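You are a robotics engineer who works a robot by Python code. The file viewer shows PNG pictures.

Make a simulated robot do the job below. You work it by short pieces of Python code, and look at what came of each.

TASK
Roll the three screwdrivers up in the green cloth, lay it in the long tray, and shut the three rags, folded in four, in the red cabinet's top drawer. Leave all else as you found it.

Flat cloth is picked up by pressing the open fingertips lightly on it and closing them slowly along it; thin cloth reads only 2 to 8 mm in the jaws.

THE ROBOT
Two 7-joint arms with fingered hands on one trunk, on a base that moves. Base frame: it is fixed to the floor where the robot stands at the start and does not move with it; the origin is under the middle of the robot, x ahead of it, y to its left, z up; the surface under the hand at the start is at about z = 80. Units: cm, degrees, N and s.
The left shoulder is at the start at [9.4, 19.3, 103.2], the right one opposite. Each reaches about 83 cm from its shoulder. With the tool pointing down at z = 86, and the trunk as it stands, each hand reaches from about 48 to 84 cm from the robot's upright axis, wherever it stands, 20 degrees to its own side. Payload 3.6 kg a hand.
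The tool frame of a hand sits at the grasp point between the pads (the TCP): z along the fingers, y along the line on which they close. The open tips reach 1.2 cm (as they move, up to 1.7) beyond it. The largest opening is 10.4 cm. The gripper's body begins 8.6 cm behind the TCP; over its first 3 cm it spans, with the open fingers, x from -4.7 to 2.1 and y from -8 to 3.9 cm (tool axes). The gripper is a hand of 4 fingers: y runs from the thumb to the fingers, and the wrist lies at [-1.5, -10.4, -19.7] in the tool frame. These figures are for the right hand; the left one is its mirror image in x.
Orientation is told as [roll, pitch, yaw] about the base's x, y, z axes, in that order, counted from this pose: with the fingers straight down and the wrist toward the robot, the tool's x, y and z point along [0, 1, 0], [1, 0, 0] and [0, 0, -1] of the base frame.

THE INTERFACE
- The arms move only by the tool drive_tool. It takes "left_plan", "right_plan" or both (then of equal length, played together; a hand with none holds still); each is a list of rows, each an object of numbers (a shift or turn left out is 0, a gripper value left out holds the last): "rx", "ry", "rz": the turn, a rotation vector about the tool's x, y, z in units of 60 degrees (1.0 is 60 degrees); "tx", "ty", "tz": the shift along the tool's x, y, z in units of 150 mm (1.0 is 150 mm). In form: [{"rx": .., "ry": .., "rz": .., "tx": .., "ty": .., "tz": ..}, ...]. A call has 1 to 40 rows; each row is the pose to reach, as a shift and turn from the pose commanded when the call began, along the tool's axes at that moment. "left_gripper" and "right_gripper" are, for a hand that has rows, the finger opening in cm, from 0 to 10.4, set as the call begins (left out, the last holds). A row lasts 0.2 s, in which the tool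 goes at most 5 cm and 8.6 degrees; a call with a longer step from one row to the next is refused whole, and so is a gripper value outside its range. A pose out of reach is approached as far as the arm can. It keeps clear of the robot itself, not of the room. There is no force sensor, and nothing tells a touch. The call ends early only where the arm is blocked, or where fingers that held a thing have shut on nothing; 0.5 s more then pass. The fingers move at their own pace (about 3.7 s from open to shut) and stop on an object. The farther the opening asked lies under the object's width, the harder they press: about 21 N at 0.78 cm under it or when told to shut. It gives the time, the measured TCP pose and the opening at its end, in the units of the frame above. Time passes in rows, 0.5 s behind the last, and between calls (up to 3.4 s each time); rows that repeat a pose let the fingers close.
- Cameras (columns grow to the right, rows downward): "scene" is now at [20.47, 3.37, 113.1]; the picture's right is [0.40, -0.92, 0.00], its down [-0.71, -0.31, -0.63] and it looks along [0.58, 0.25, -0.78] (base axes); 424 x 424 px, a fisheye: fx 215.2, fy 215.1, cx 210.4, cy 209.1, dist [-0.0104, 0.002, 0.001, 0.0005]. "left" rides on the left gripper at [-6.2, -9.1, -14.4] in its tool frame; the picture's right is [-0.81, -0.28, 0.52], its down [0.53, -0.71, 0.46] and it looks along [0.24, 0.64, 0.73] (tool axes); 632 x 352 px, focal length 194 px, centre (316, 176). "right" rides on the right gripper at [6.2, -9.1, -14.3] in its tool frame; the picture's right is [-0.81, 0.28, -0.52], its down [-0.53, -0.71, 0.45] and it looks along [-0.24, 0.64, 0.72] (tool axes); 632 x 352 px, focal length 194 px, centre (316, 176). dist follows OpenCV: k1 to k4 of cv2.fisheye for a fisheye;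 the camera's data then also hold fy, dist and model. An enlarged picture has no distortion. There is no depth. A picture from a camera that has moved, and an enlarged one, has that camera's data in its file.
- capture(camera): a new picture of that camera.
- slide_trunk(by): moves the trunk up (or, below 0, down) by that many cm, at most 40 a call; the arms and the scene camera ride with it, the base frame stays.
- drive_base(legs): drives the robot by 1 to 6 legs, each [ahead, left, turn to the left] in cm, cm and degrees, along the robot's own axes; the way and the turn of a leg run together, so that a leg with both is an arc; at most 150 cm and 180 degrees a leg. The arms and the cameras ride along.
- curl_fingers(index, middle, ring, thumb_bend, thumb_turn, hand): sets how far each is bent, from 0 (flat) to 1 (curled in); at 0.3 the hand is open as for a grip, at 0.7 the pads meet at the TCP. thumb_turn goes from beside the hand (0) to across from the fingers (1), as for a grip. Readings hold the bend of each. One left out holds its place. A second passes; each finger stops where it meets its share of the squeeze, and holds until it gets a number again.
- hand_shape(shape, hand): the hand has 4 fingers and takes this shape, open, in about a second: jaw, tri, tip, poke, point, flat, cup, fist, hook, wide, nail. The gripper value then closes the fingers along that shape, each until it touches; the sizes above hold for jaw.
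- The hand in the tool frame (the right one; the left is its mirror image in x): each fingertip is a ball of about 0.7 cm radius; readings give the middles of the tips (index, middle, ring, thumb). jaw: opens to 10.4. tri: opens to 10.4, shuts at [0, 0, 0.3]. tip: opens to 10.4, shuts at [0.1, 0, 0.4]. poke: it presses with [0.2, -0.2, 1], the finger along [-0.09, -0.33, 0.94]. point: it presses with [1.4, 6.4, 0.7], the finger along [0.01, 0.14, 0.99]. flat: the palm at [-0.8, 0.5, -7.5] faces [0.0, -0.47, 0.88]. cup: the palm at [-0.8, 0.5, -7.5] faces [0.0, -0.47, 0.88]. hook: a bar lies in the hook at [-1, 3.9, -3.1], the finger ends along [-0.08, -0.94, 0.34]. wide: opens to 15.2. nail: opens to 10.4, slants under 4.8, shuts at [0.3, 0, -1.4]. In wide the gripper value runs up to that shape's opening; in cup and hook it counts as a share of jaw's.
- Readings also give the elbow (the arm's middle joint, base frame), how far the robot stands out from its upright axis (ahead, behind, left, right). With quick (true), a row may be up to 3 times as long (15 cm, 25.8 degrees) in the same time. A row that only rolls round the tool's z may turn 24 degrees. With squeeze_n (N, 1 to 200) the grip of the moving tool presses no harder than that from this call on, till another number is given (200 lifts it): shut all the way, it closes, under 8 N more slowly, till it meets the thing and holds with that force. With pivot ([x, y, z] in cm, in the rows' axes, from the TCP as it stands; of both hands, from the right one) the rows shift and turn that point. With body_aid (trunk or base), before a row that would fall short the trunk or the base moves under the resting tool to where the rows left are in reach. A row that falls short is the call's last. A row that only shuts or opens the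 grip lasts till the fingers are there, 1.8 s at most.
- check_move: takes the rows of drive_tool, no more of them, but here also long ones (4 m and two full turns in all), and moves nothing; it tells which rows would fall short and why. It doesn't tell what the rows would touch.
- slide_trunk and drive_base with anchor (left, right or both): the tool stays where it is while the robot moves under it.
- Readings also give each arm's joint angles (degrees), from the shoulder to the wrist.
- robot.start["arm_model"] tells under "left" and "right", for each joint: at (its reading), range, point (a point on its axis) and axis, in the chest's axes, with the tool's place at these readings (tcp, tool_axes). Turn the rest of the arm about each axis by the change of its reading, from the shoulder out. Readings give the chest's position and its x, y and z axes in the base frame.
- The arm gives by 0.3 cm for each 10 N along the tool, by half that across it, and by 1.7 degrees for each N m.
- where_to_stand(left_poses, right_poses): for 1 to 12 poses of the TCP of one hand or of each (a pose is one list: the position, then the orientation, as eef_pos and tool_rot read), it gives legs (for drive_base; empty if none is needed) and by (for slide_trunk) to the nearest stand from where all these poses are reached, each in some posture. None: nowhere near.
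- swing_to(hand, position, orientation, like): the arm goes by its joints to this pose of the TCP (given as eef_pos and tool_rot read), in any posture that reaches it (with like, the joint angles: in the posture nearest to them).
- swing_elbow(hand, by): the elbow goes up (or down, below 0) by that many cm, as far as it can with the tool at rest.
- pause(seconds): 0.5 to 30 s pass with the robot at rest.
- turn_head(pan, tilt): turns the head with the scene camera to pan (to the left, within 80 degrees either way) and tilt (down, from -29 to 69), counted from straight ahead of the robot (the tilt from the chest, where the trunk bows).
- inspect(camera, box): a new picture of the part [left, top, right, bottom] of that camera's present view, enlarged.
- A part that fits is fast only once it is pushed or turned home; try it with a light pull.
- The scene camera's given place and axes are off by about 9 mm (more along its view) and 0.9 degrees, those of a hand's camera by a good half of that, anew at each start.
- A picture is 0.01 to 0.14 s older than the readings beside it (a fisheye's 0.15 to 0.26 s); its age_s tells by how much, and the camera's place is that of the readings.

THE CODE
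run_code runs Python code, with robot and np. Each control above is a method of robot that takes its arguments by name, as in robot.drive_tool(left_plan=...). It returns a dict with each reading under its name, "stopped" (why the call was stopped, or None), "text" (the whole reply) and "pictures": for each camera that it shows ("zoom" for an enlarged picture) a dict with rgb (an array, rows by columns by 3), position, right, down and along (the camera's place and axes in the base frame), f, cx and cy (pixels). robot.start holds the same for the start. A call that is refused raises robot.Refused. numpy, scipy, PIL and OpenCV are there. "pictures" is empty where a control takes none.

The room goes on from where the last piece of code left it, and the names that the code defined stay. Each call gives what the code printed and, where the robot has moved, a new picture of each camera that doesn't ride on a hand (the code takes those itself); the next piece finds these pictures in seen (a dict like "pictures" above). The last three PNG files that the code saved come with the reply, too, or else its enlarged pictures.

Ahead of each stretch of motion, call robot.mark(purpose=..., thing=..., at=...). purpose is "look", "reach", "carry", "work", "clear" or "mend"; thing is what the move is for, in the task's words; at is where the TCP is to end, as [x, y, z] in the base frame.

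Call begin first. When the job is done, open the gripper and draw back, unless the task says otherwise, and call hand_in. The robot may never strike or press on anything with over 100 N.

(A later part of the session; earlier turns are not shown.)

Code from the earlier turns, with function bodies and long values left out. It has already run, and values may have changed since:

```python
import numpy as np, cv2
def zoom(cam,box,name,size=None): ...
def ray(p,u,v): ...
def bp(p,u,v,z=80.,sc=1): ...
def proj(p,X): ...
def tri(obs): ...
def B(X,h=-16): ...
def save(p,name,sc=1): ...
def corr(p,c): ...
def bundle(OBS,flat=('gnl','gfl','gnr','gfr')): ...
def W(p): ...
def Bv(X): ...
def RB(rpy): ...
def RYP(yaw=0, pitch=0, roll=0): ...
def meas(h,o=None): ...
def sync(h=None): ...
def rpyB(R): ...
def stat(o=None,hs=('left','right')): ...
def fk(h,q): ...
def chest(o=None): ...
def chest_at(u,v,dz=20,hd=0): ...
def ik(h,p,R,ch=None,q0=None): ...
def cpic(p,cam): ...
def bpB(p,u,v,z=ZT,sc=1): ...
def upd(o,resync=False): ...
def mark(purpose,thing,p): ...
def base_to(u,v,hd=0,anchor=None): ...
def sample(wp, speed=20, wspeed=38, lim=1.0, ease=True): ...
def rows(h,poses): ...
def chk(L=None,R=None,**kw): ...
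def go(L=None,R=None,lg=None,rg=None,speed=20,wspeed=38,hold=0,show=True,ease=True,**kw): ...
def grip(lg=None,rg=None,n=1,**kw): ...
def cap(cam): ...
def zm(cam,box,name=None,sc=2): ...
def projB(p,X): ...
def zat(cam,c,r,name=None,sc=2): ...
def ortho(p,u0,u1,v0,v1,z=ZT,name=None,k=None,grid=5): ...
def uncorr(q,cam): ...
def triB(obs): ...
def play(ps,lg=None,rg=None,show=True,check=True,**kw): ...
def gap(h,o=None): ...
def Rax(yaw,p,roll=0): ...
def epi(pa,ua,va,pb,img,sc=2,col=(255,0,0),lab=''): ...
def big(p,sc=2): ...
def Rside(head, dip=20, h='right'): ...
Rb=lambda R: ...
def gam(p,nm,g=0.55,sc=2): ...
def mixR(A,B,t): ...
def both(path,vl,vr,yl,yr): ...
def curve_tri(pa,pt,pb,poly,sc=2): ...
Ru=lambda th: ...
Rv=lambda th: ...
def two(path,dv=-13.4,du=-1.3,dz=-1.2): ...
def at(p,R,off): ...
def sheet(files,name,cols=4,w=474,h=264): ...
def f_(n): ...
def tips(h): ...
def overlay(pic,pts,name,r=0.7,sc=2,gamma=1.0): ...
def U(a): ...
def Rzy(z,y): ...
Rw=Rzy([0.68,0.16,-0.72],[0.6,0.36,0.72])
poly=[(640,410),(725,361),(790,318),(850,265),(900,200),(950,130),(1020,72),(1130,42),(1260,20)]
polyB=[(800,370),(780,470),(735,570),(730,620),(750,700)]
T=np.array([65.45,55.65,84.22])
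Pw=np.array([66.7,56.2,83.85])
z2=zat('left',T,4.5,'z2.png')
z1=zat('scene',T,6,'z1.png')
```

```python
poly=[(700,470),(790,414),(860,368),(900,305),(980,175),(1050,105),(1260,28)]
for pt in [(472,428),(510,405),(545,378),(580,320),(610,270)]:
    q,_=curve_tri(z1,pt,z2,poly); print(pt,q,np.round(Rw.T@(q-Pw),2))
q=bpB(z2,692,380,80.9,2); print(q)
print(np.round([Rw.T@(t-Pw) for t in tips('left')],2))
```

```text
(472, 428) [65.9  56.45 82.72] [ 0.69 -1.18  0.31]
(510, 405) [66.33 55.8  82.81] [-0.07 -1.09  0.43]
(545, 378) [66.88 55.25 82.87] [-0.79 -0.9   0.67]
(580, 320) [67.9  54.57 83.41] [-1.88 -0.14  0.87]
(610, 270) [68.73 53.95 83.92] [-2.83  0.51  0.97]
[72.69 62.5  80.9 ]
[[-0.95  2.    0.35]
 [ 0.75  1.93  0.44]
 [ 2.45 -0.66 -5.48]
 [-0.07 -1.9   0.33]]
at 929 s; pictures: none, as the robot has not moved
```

```python
P1=Pw+np.array([0.2,0.25,-0.5]); P2=Pw+np.array([1.35,0.45,-0.6])
go(L=[(P1,Rw),(P2,Rw)],speed=3)
z2=zat('left',P2,4.5,'z2.png')
z1=zat('scene',P2,6,'z1.png')
print(tips('left'))
```

```text
left uvz [68.11 56.64 83.24] rpy [-11.8 -43.   30.3] open 2.7 q [4.4, 10.5, 17.4, 103.2, -24.0, -10.9, 48.2] elb [20. 43. 93.] err [ 0.06 -0.01 -0.01]
base [20.92 17.98] -0.5 t 929.9 stopped None
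[[69.9  56.55 84.47]
 [69.29 58.1  84.11]
 [62.99 57.77 86.34]
 [66.95 55.94 81.75]]
at 930 s; pictures: scene, z2.png, z1.png
```

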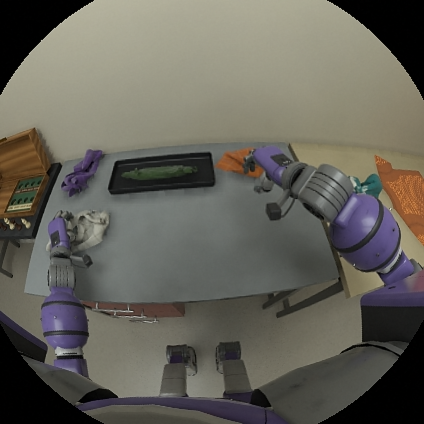

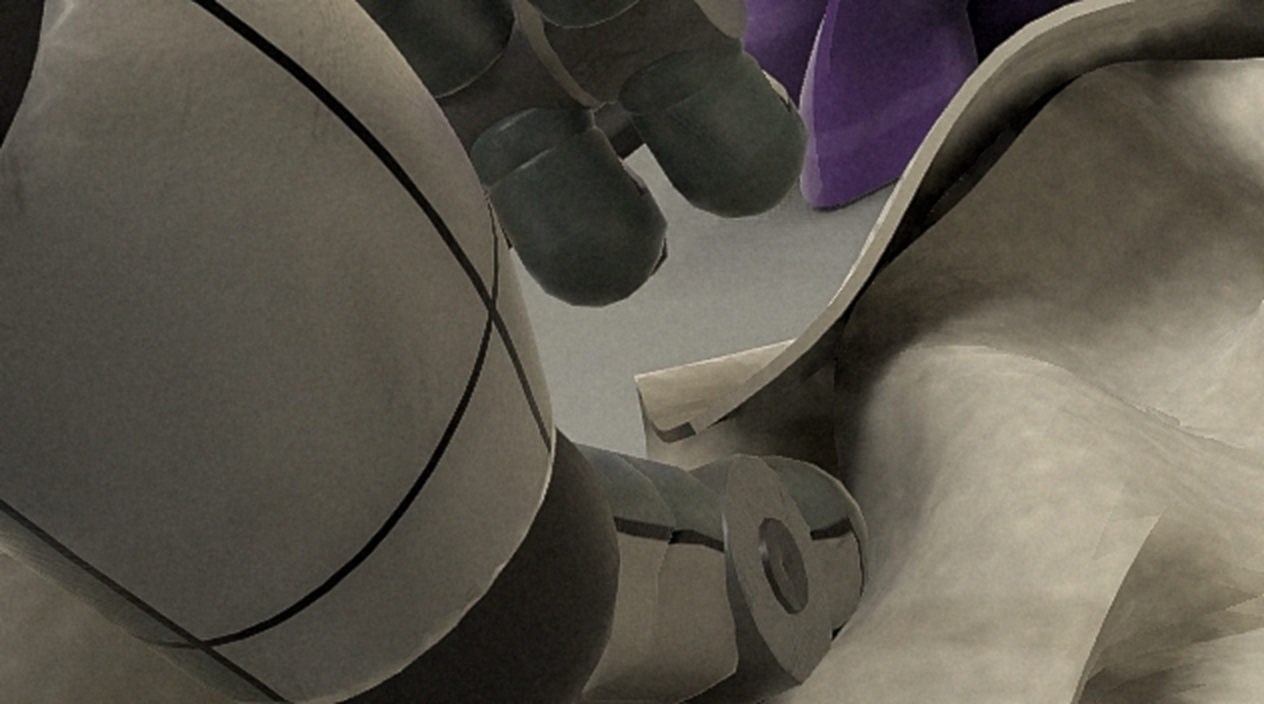

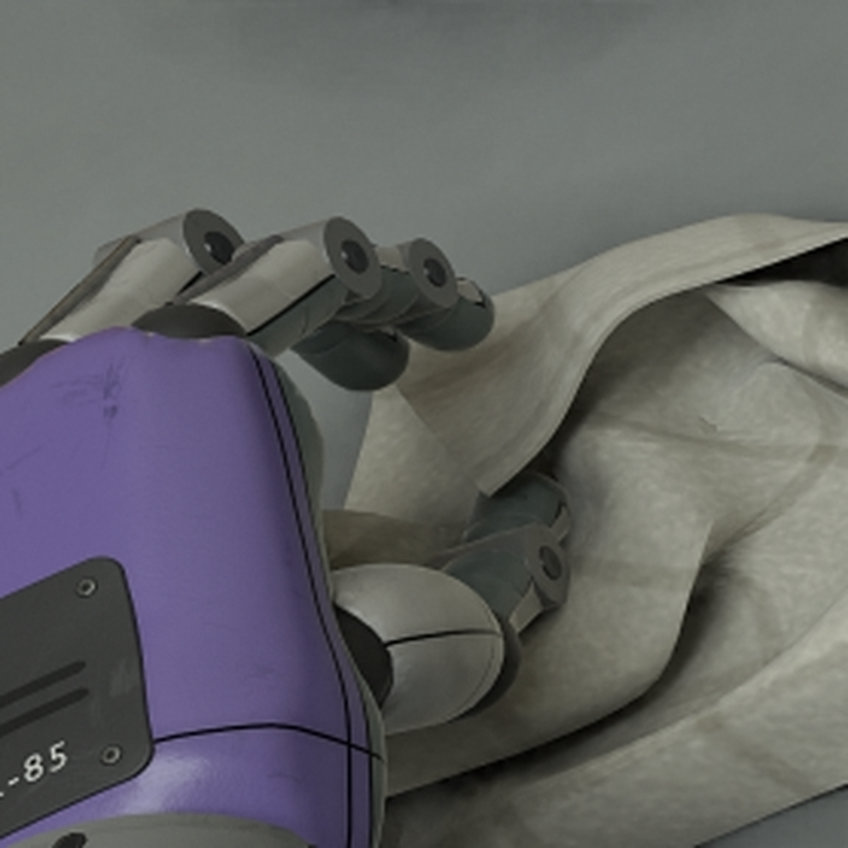

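```python
q,e=triB([(z1,490,496,2),(z2,697,428,2)]); print(q,e,np.round(Rw.T@(q-P2),2))
P3=P2+np.array([0.85,0.15,-0.25])
go(L=[(P3,Rw)],speed=3)
grip(lg=0,squeeze_n=20,n=3)
print(gap('left'))
z2=zat('left',P3,4.5,'z2.png')
z1=zat('scene',P3,6,'z1.png')
```

```text
[66.39 55.6  83.04] [0.15, 0.15] [-0.31 -1.58 -1.14]
left uvz [68.92 56.79 83.01] rpy [-11.9 -43.   30.3] open 2.7 q [6.0, 10.7, 17.2, 101.5, -24.1, -10.6, 48.0] elb [21. 43. 93.] err [ 0.02 -0.01  0.01]
base [20.92 17.98] -0.5 t 931.0 stopped None
left uvz [68.93 56.79 83.  ] rpy [-11.8 -43.   30.4] open 0.0 q [6.0, 10.7, 17.2, 101.5, -24.1, -10.6, 48.0] elb [21. 43. 93.] err [ 0.03 -0.01  0.  ]
base [20.92 17.98] -0.5 t 933.6 stopped None
[0.7  0.06]
at 934 s; pictures: scene, z2.png, z1.png
```

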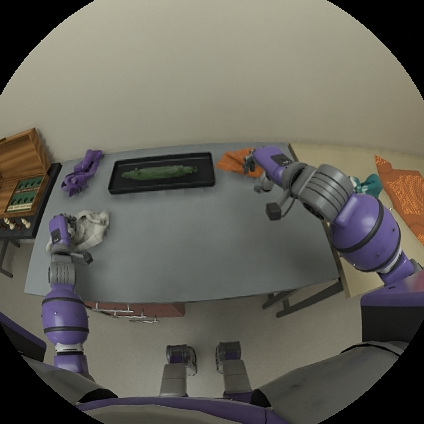

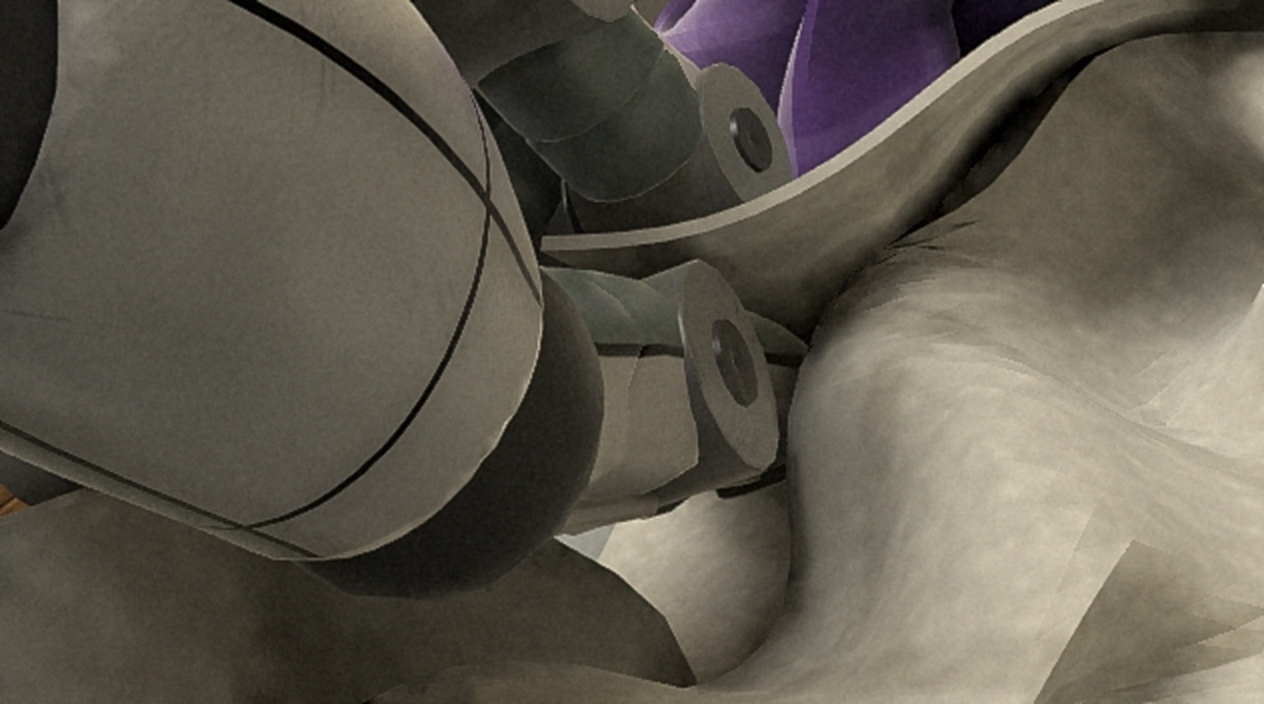

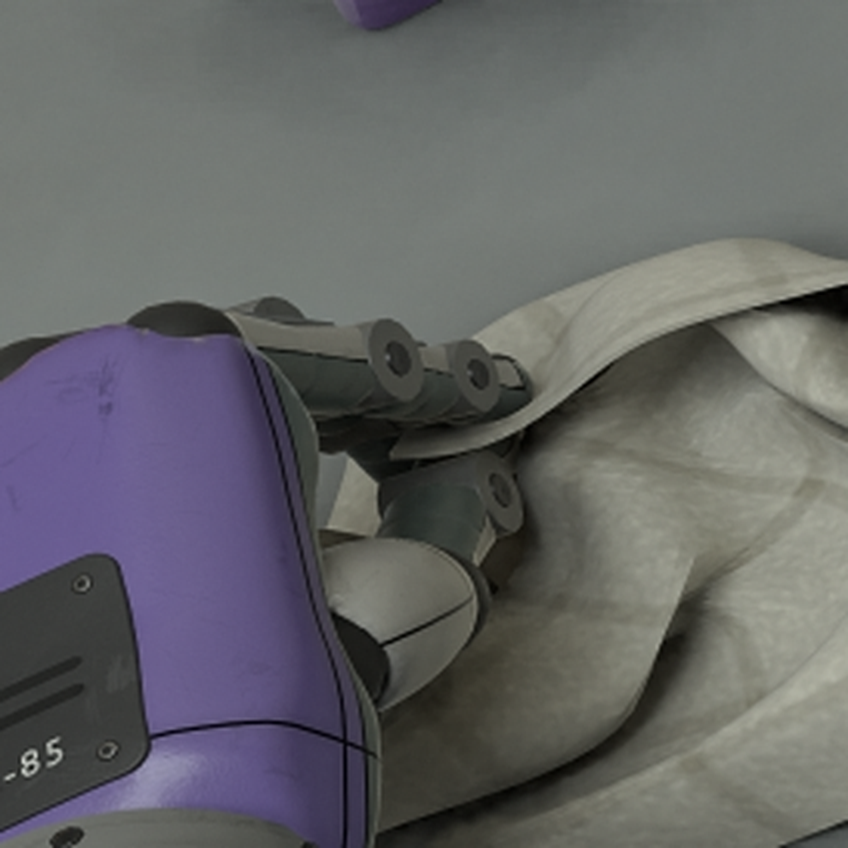

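```python
mark('carry','white rag',(70,45,104))
go(L=[((68,56,88),Rw,8),((68,52,97),RYP(12,-38)),((70,45,105),RYP(0,-32))],speed=14)
print(gap('left'))
z1=zat('scene',(68,48,95),22,'z1.png')
pr=cap('right'); save(pr,'r.png',2)
```

```text
left uvz [ 69.99  45.02 105.02] rpy [  0.1 -32.1   0. ] open 0.0 q [21.0, 54.3, 0.8, 137.8, 19.1, -61.5, 43.0] elb [ 29.  62. 105.] err [-0.01  0.02  0.02]
base [20.92 17.98] -0.5 t 936.5 stopped None
[ 0.63 -0.02]
at 937 s; pictures: scene, z1.png, r.png
```

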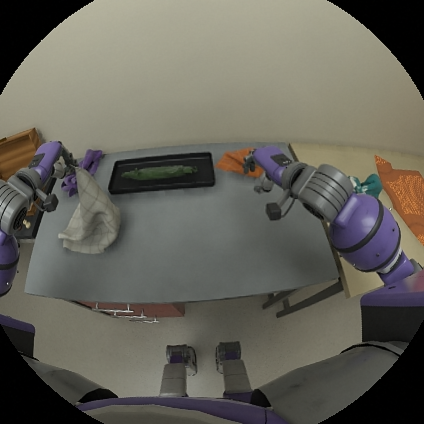

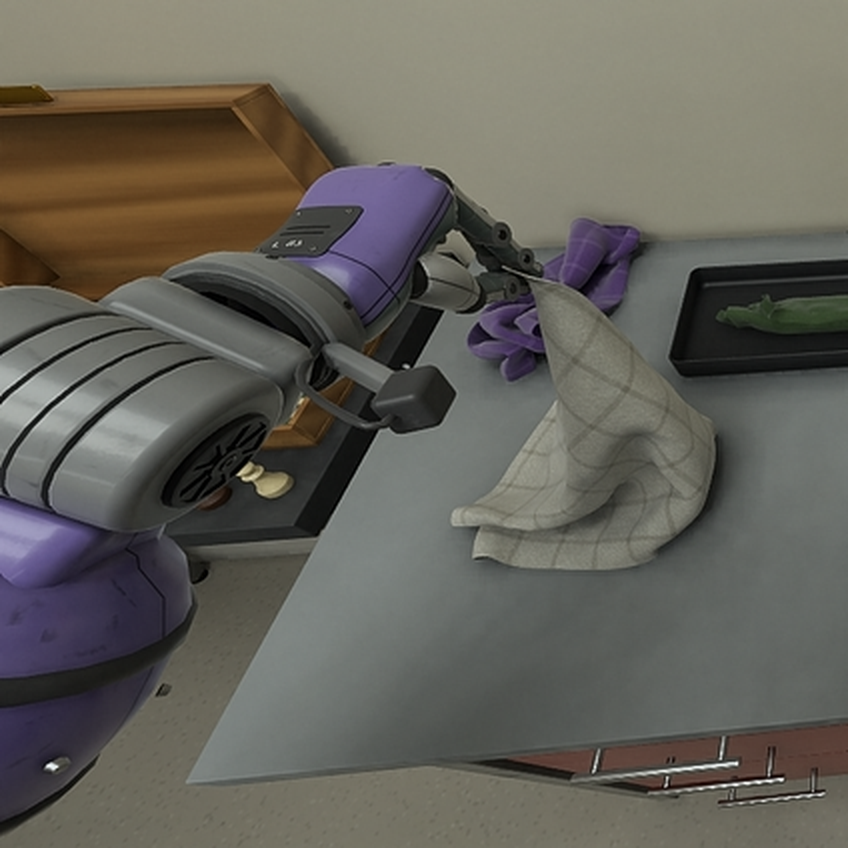

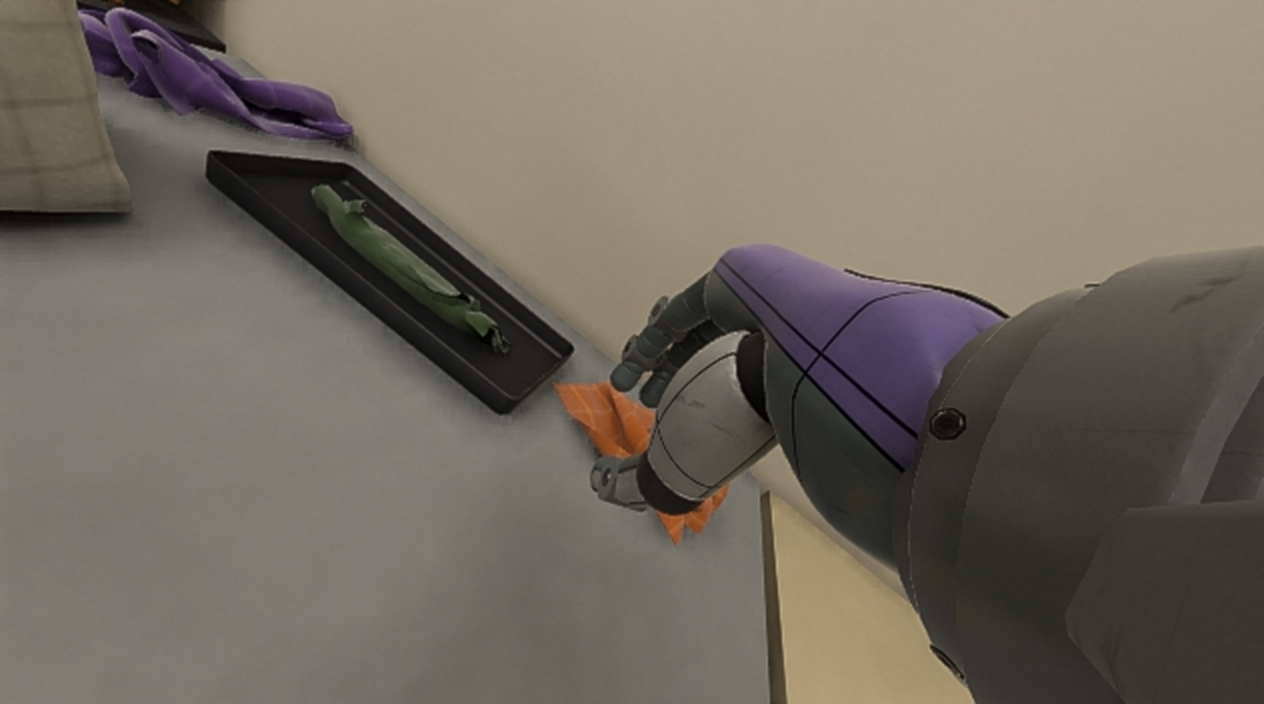

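```python
print(np.round(Rside(35,25,'right'),2))
mark('carry','white rag',(72,24,121))
go(L=[((71,36,115),RYP(-8,-36)),((72,24,121.5),RYP(-15,-40))],R=[((65,2,98),mixR(RYP(15,-22),Rside(35,25,'right'),0.5)),((62,4,97),Rside(35,25,'right'))],rg=2.6,speed=16,hold=4)
print(gap('left'))
z1=zat('scene',(72,24,100),24,'z1.png')
pr=cap('right'); save(pr,'r.png',2)
pl=cap('left'); save(pl,'l.png',2)
```

```text
[[ 0.35  0.57  0.74]
 [ 0.24 -0.82  0.52]
 [ 0.91  0.   -0.42]]
left uvz [ 72.01  23.99 121.54] rpy [  0.1 -40.1 -15. ] open 0.0 q [75.6, 28.3, -32.4, 136.8, 19.8, -91.9, 41.0] elb [ 51.  50. 108.] err [ 0.01 -0.01  0.04]
right uvz [62.    3.91 97.04] rpy [ 65.    0.  -55.2] open 2.58 q [-5.2, 7.9, -13.2, 143.6, -24.8, -49.4, 98.9] elb [15. -5. 94.] err [ 0.   -0.09  0.04]
base [20.92 17.98] -0.5 t 940.6 stopped None
[0.68 0.05]
at 942 s; pictures: scene, z1.png, r.png, l.png
```

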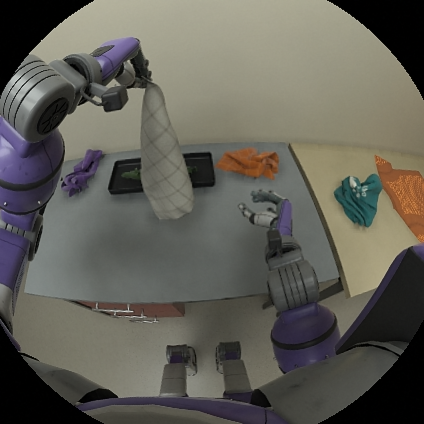

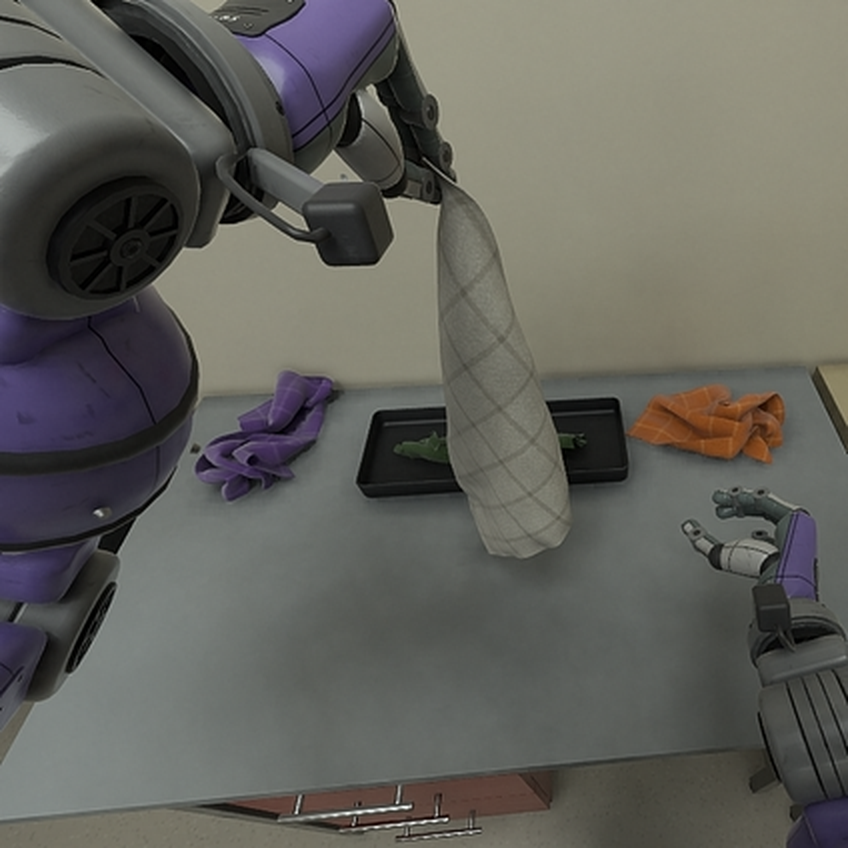

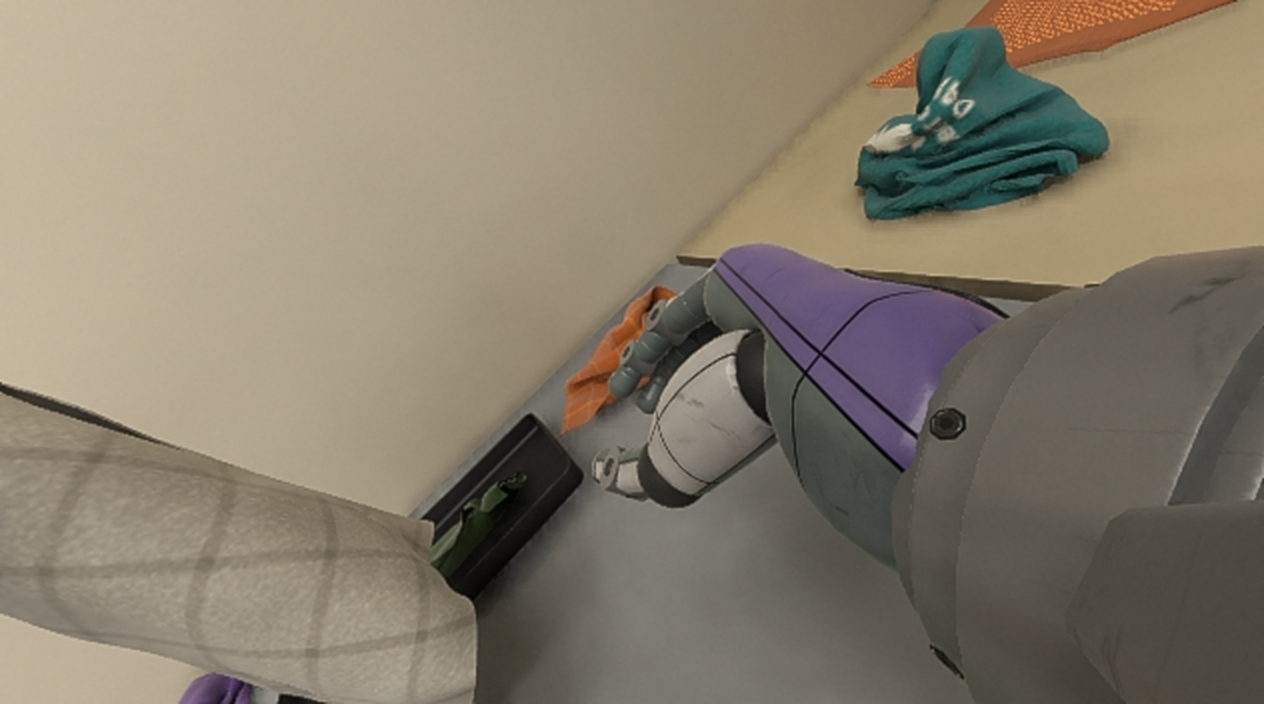

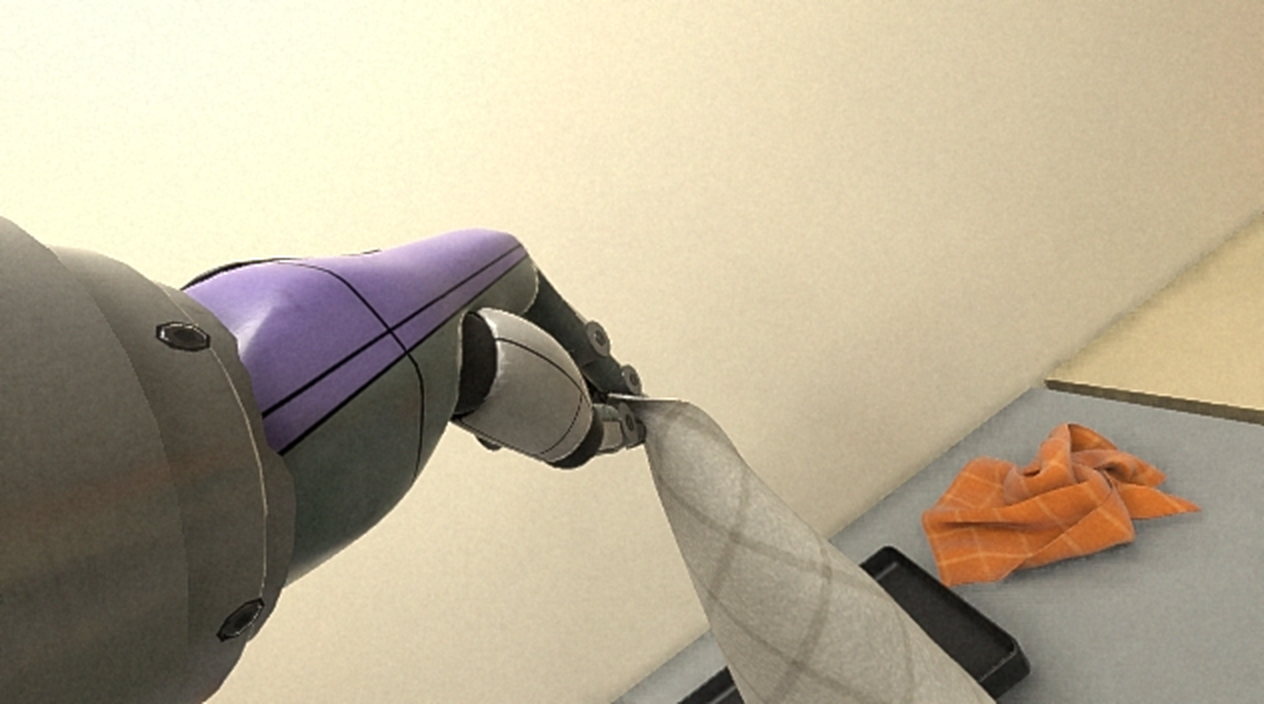

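```python
print(robot.start['arm_model']['left'].keys())
try: print([j['range'] for j in robot.start['arm_model']['left']['joints']])
except Exception as e: print(e)
for yaw in (-60,-75,-90):
    r=chk(L=[((69,26,121.5),RYP(yaw,-42))]); 
```

```text
dict_keys(['at', 'range', 'point', 'axis', 'slides', 'tcp', 'tool_axes'])
'joints'
7 rows: every row is in reach
left fingertips at the last pose, as now bent (base frame): [[72.8, 5.4, 121.3], [74.3, 6.3, 121.1], [74.8, 11.1, 126.1], [73.4, 6.1, 121.0]]
9 rows: every row is in reach
left fingertips at the last pose, as now bent (base frame): [[72.7, 5.6, 121.3], [74.4, 6.1, 121.1], [76.1, 10.6, 126.1], [73.4, 6.1, 121.0]]
11 rows: every row is in reach
left fingertips at the last pose, as now bent (base frame): [[72.6, 5.8, 121.3], [74.4, 5.9, 121.1], [77.2, 9.8, 126.1], [73.4, 6.2, 121.0]]
at 943 s; pictures: scene
```

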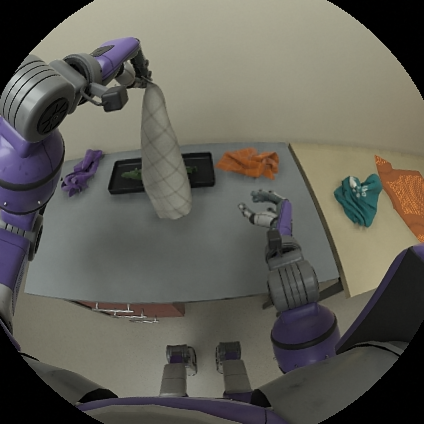

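```python
print(robot.start['arm_model']['left']['range'])
mark('work','white rag',(69,27,121.5))
go(L=[((69,27,121.5),RYP(-85,-42))],speed=10,wspeed=32,hold=3)
z1=zat('scene',(69,24,99),20,'z1.png')
pr=cap('right'); save(pr,'r.png',2)
pl=cap('left'); save(pl,'l.png',2)
```

```text
[[-66.0, 170.0], [-23.0, 147.0], [-147.0, 147.0], [2.0, 144.0], [-164.0, 164.0], [-115.0, 115.0], [-172.0, 172.0]]
left uvz [ 68.97  26.99 121.55] rpy [  0.1 -42.1 -85.4] open 0.0 q [74.1, 36.1, -15.1, 96.7, 114.6, -79.1, -38.3] elb [ 48.  54. 110.] err [-0.03 -0.01  0.05]
base [20.92 17.98] -0.5 t 946.1 stopped None
at 947 s; pictures: scene, z1.png, r.png, l.png
```

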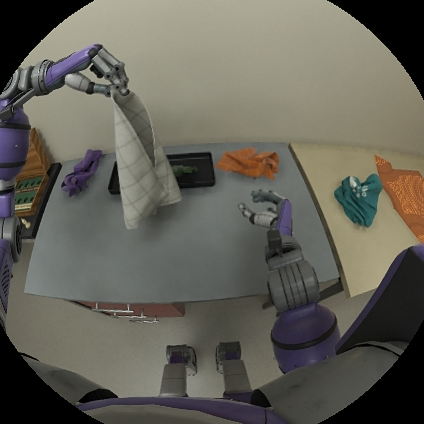

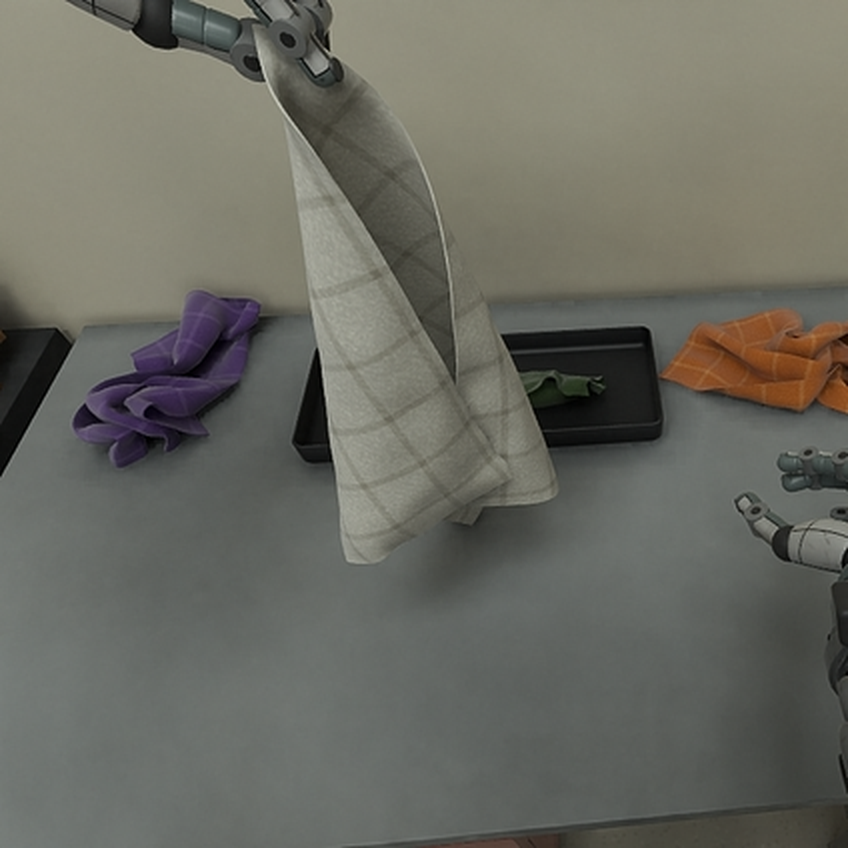

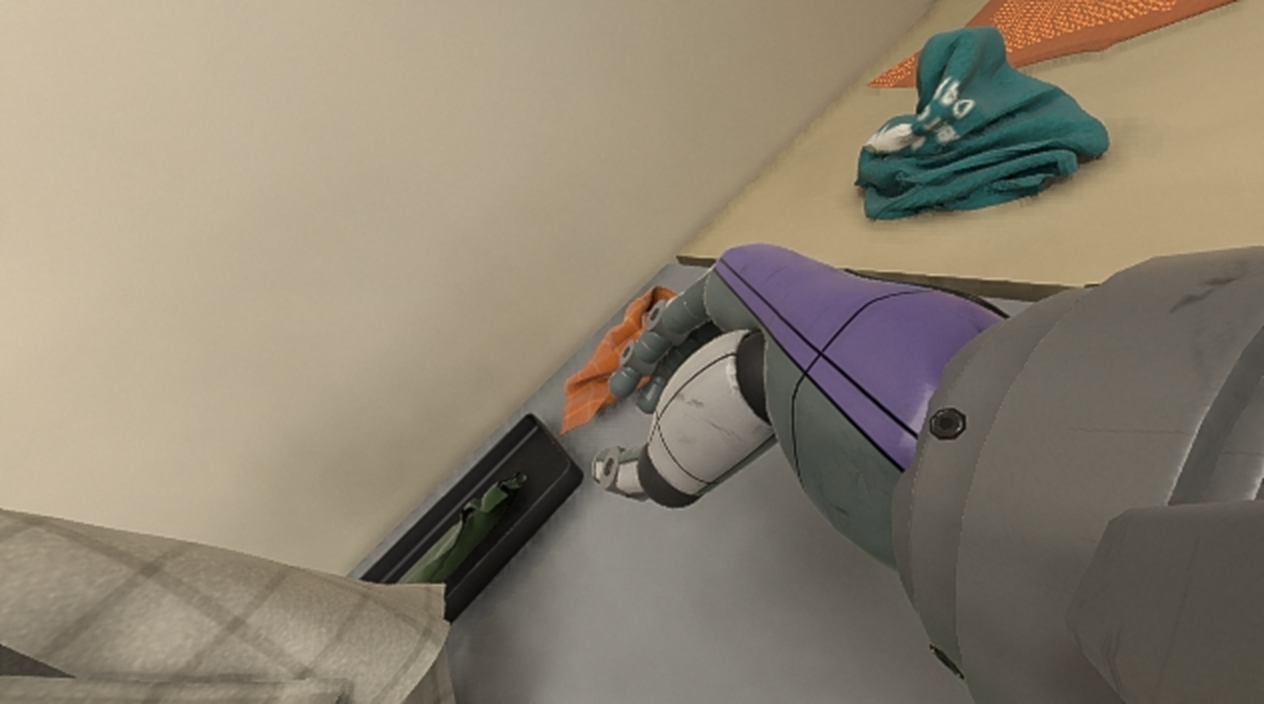

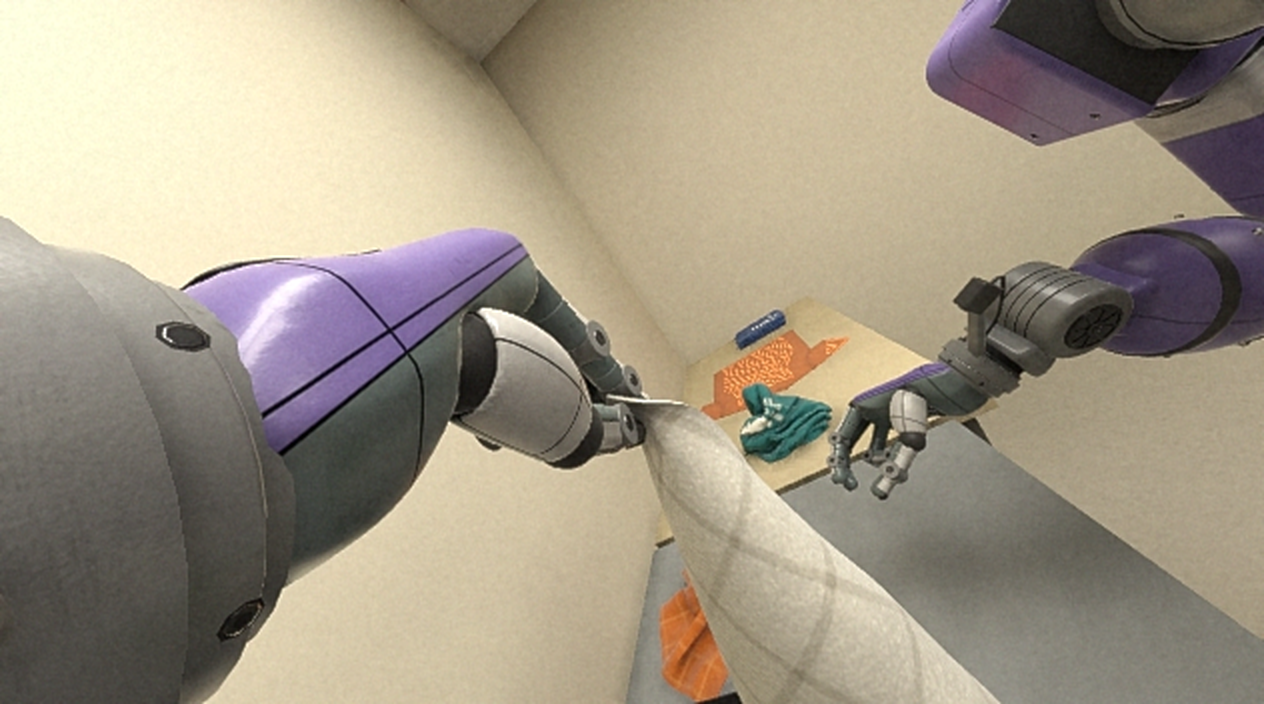

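```python
q,e=triB([(z1,508,468,2),(pr,348,684,2)]); print(q,e)
z1=zat('scene',q,7,'z1.png')
z3=zat('right',q,6,'z3.png')
```

```text
[67.01 22.91 94.51] [0.09, 0.09]
at 950 s; pictures: z1.png, z3.png
```

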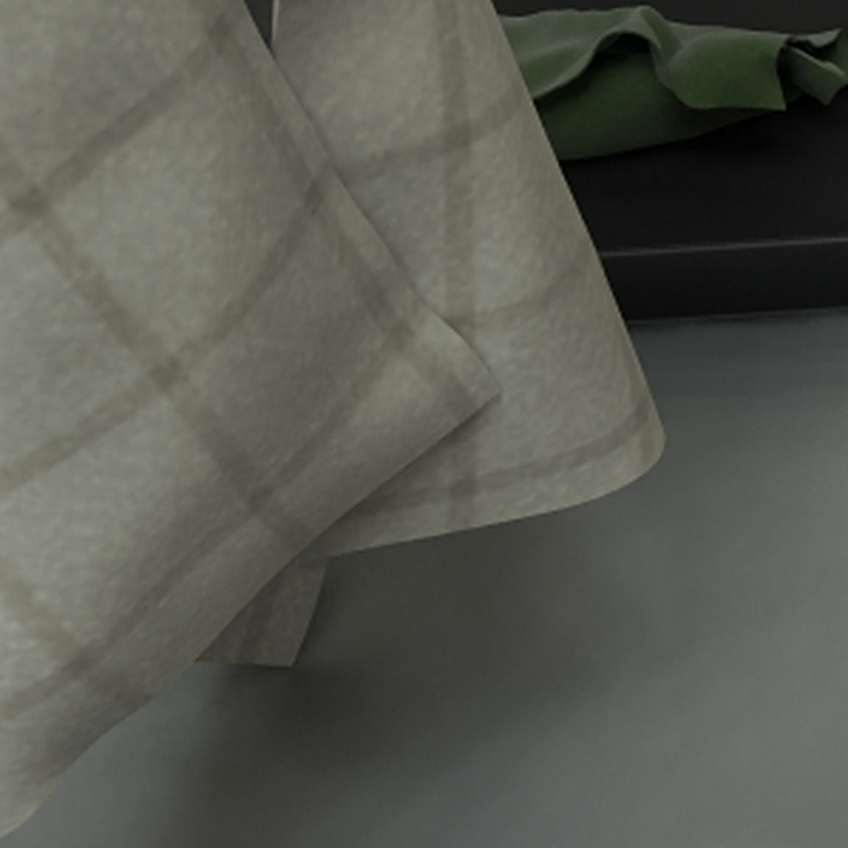

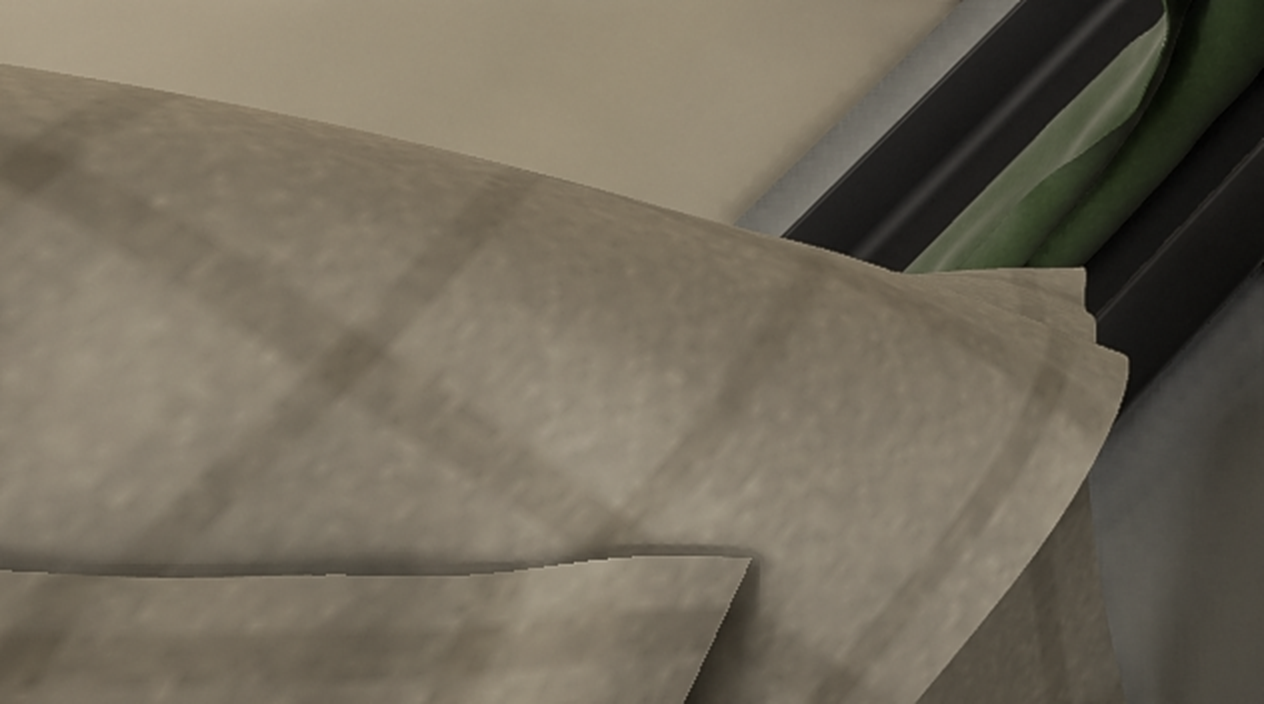

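```python
C2,e=triB([(z1,499,394,2),(z3,752,558,2)]); print('C2',C2,e)
poly=[(752,558),(610,558),(470,575),(200,577),(0,572)]
for pt in [(440,315),(345,185),(290,90)]: print('e1',curve_tri(z1,pt,z3,poly))
print('bot',curve_tri(z3,(690,695),z1,[(499,394),(400,475),(320,535),(200,657)]))
print('body',triB([(z1,460,322,2),(z3,625,525,2)]),triB([(z1,455,147,2),(z3,352,357,2)]),triB([(z1,460,490,2),(z3,835,680,2)]))
print('body bottom',curve_tri(z3,(925,695),z1,[(330,555),(450,532),(570,505),(640,478),(665,440)]),curve_tri(z3,(1060,530),z1,[(330,555),(450,532),(570,505),(640,478),(665,440)]))
print(Bv(z3['position']),Bv(z1['position']))
```

```text
C2 [66.8  21.93 95.2 ] [0.02, 0.02]
e1 (array([66.75, 22.63, 97.5 ]), 0.0)
e1 (array([ 66.63,  23.6 , 100.99]), 0.01)
e1 (array([ 67.52,  24.45, 102.01]), 0.26)
bot (array([65.91, 22.91, 95.08]), 0.02)
body (array([67.33, 22.42, 96.64]), [0.03, 0.03]) (array([ 67.76,  21.85, 100.69]), [0.1, 0.1]) (array([66.47, 22.95, 92.92]), [0.08, 0.08])
body bottom (array([66.6 , 22.92, 91.47]), 0.01) (array([67.48, 20.9 , 90.94]), 0.01)
[ 47.71   5.46 108.79] [ 34.78  15.59 134.92]
at 950 s; pictures: none, as the robot has not moved
```

```python
def ck(L=None,R=None):
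    import io,contextlib
    with contextlib.redirect_stdout(io.StringIO()) as f: r=chk(L=L,R=R)
    s=f.getvalue().split('\n'); print(' | '.join(x for x in s if x and 'fingertips' not in x)[:400])
for yaw in (-105,-120): ck(L=[((67,27,121.5),RYP(yaw,-42))])
for hd,dip in ((80,15),(95,15),(110,15)):
    ck(R=[((64,12,105),Rside(hd,dip,'right')),((65,25,106),Rside(hd,dip,'right')),((63,24,97),Rside(hd,dip,'right'))])
```

```text
4 rows: every row is in reach
6 rows: every row is in reach
14 rows: right hand would fall short: row 1, 2, 3, 4, 5 (row 1: joint 4 at its end (1 is at the shoulder); short by 0.7 cm and 2.0 degrees; another posture of the arm reaches the last pose; with body_aid the robot looks for a place from which the rows are in reach)
16 rows: right hand would fall short: row 1, 2, 3, 4 (row 1: joint 4 at its end (1 is at the shoulder); short by 0.5 cm and 2.0 degrees; another posture of the arm reaches the last pose; with body_aid the robot looks for a place from which the rows are in reach)
18 rows: right hand would fall short: row 1, 2, 3 (row 1: joint 4 at its end (1 is at the shoulder); short by 0.4 cm and 2.0 degrees; another posture of the arm reaches the last pose; with body_aid the robot looks for a place from which the rows are in reach)
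at 950 s; pictures: scene
```

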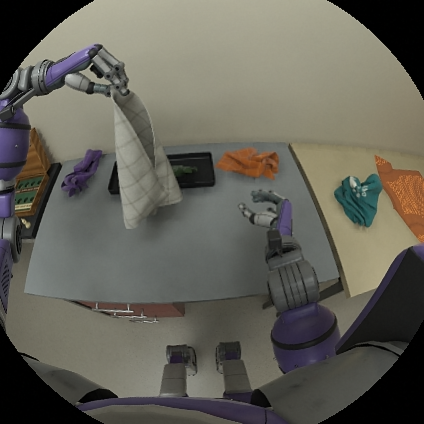

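```python
mark('reach','white rag',(66,14,104))
RS=Rside(90,15,'right')
go(L=[((69,27,121.5),RYP(-97,-42)),((69,27,121.5),RYP(-110,-42))],R=[((66.5,7,98.5),Rside(58,22,'right')),((66,14,104),RS)],speed=12,hold=3)
z1=zat('scene',(67,25,103),14,'z1.png')
z3=zat('right',(67,25,103),11,'z3.png')
```

```text
left uvz [ 69.05  26.99 121.48] rpy [   0.1  -42.1 -110.1] open 0.0 q [86.8, 25.6, -20.7, 70.2, 124.5, -103.4, -54.0] elb [ 53.  49. 114.] err [ 0.05 -0.01 -0.02]
right uvz [ 66.02  13.9  104.02] rpy [75.1  0.2  0. ] open 2.58 q [45.9, 56.3, -43.6, 123.9, 58.2, -17.2, 79.2] elb [ 36. -27. 107.] err [ 0.02 -0.1   0.02]
base [20.92 17.98] -0.5 t 952.6 stopped None
at 953 s; pictures: scene, z1.png, z3.png
```

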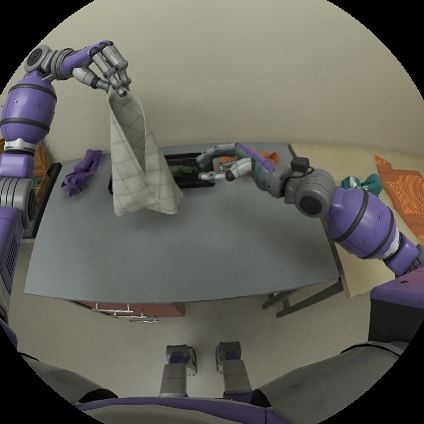

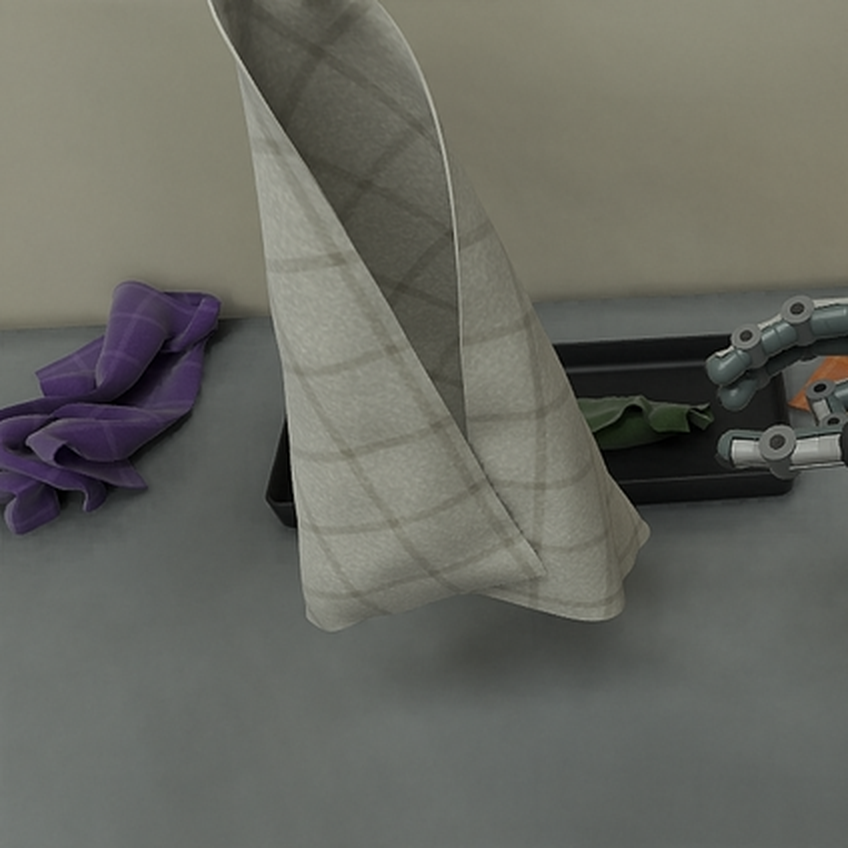

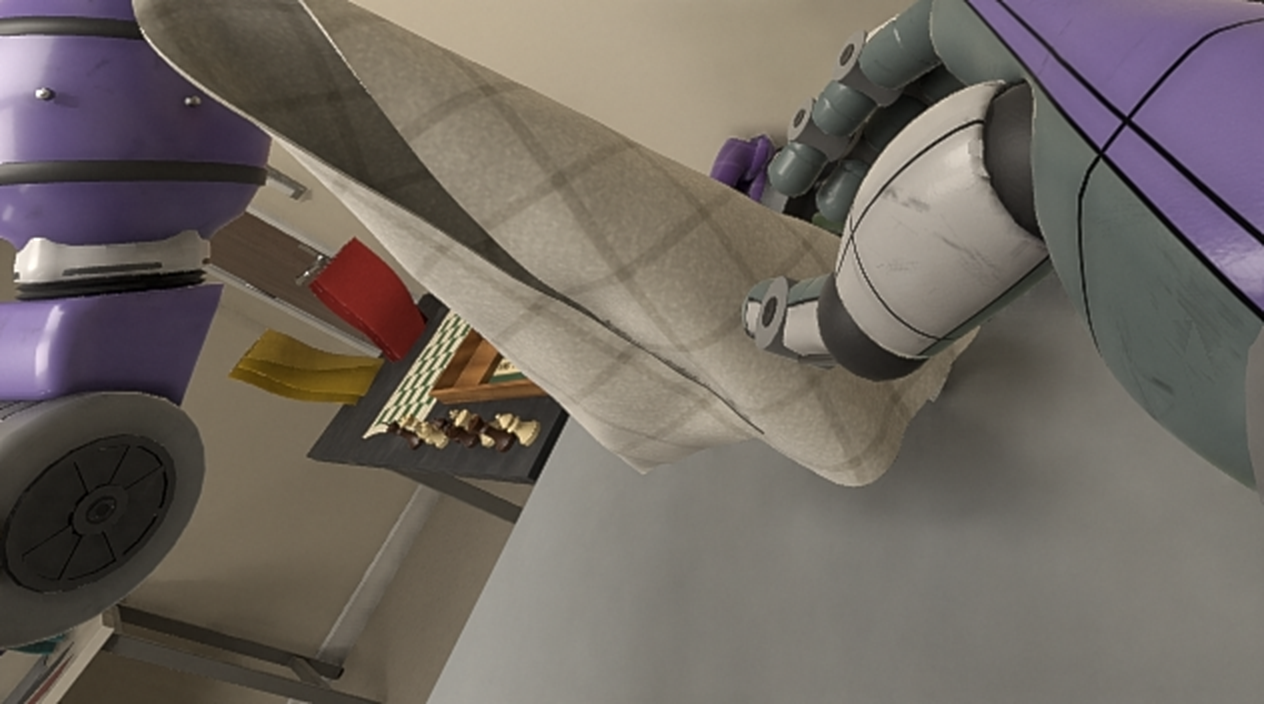

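```python
e1s=[(240,62),(280,125),(320,188),(355,250),(390,310),(425,370),(465,440),(500,500),(544,574)]
e1r=[(140,30),(190,80),(270,135),(350,175),(440,228),(530,288),(600,322),(690,378),(764,433)]
E1=[curve_tri(z1,p,z3,e1r) for p in e1s]
for e in E1: print('e1',e)
e2s=[(415,62),(440,140),(455,220),(460,300),(462,370),(466,435)]
e2r=[(300,0),(345,65),(385,120),(440,182),(490,235),(535,277),(590,315)]
for p in e2s: print('e2',curve_tri(z1,p,z3,e2r))
print(triB([(z1,544,574,2),(z3,764,433,2)]), triB([(z1,330,631,2),(z3,642,473,2)]))
print('bot',curve_tri(z1,(480,592),z3,[(764,433),(720,443),(680,458),(642,473)]),curve_tri(z1,(420,605),z3,[(764,433),(720,443),(680,458),(642,473)]))
```

```text
e1 (array([ 66.07,  28.98, 119.61]), 0.0)
e1 (array([ 65.58,  28.38, 117.91]), 0.01)
e1 (array([ 65.29,  27.82, 115.89]), 0.01)
e1 (array([ 65.48,  27.58, 113.32]), 0.01)
e1 (array([ 65.37,  27.12, 110.81]), 0.02)
e1 (array([ 65.17,  26.6 , 107.95]), 0.0)
e1 (array([ 65.13,  26.01, 103.95]), 0.01)
e1 (array([ 64.98,  25.33, 100.12]), 0.03)
e1 (array([64.33, 24.2 , 95.01]), 0.01)
e2 (array([ 68.39,  24.56, 118.  ]), 0.29)
e2 (array([ 67.33,  24.05, 116.2 ]), 0.0)
e2 (array([ 66.37,  24.07, 113.77]), 0.0)
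e2 (array([ 65.73,  24.57, 110.8 ]), 0.0)
e2 (array([ 65.3 ,  25.21, 107.75]), 0.01)
e2 (array([ 65.24,  25.93, 104.16]), 0.0)
(array([64.35, 24.21, 94.89]), [0.04, 0.04]) (array([62.99, 35.24, 93.01]), [0.03, 0.03])
bot (array([64.73, 27.84, 93.21]), 0.0) (array([62.61, 30.04, 95.38]), 0.0)
at 953 s; pictures: none, as the robot has not moved
```

```python
Ra=Rside(62,20,'right')
def tcp_f(f,R,op=2.6): return np.array(f,float)-R[:,1]*(op/2+0.7)-R[:,2]*0.35-R[:,0]*0.1
f0=np.array([64.3,22.8,113.7]); f1=np.array([65.9,25.8,112.6]); f2=np.array([66.6,29.2,111.3])
Rb=Rside(75,20,'right')
mark('reach','white rag',tcp_f(f2,Rb))
W_=[(tcp_f(f0,Ra),Ra),(tcp_f(f1,Ra),Ra,7),(tcp_f(f2,Rb),Rb,6)]
print([np.round(w[0],1) for w in W_]); ck(R=W_)
go(R=W_,speed=14)
print(tips('right'))
z1=zat('scene',(66,27,107),12,'z1.png')
z3=zat('right',(66,27,108),8,'z3.png')
```

```text
[array([ 62.4,  23.4, 113.7]), array([ 64. ,  26.4, 112.6]), array([ 64.6,  29.4, 111.3])]
11 rows: right hand would fall short: row 3, 4, 5, 6 (row 3: joint 4 at its end (1 is at the shoulder); short by 1.8 cm and 3.0 degrees; another posture of the arm reaches the last pose; with body_aid the robot looks for a place from which the rows are in reach)
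right hand would fall short: row 4, 5, 6, 7, 8 (row 4: joint 4 at its end (1 is at the shoulder); short by 2.4 cm and 5.0 degrees; another posture of the arm reaches the last pose; with body_aid the robot looks for a place from which the rows are in reach)
right fingertips at the last pose, as now bent (base frame): [[72.2, 9.9, 112.0], [72.0, 9.4, 110.4], [66.5, 5.6, 110.9], [68.5, 11.7, 111.3]]
Traceback (most recent call last):
  File "code279", line 8, in <module>
    go(R=W_,speed=14)
    ~~^^^^^^^^^^^^^^^
  File "code11", line 69, in go
    return play(ps,lg,rg,show,**kw)
  File "code28", line 7, in play
    if 'fall short' in t or 'every row is in reach' not in t: print(t); raise RuntimeError('check failed, nothing moved')
                                                                        ^^^^^^^^^^^^^^^^^^^^^^^^^^^^^^^^^^^^^^^^^^^^^^^^^
RuntimeError: check failed, nothing moved
at 953 s; pictures: scene
```

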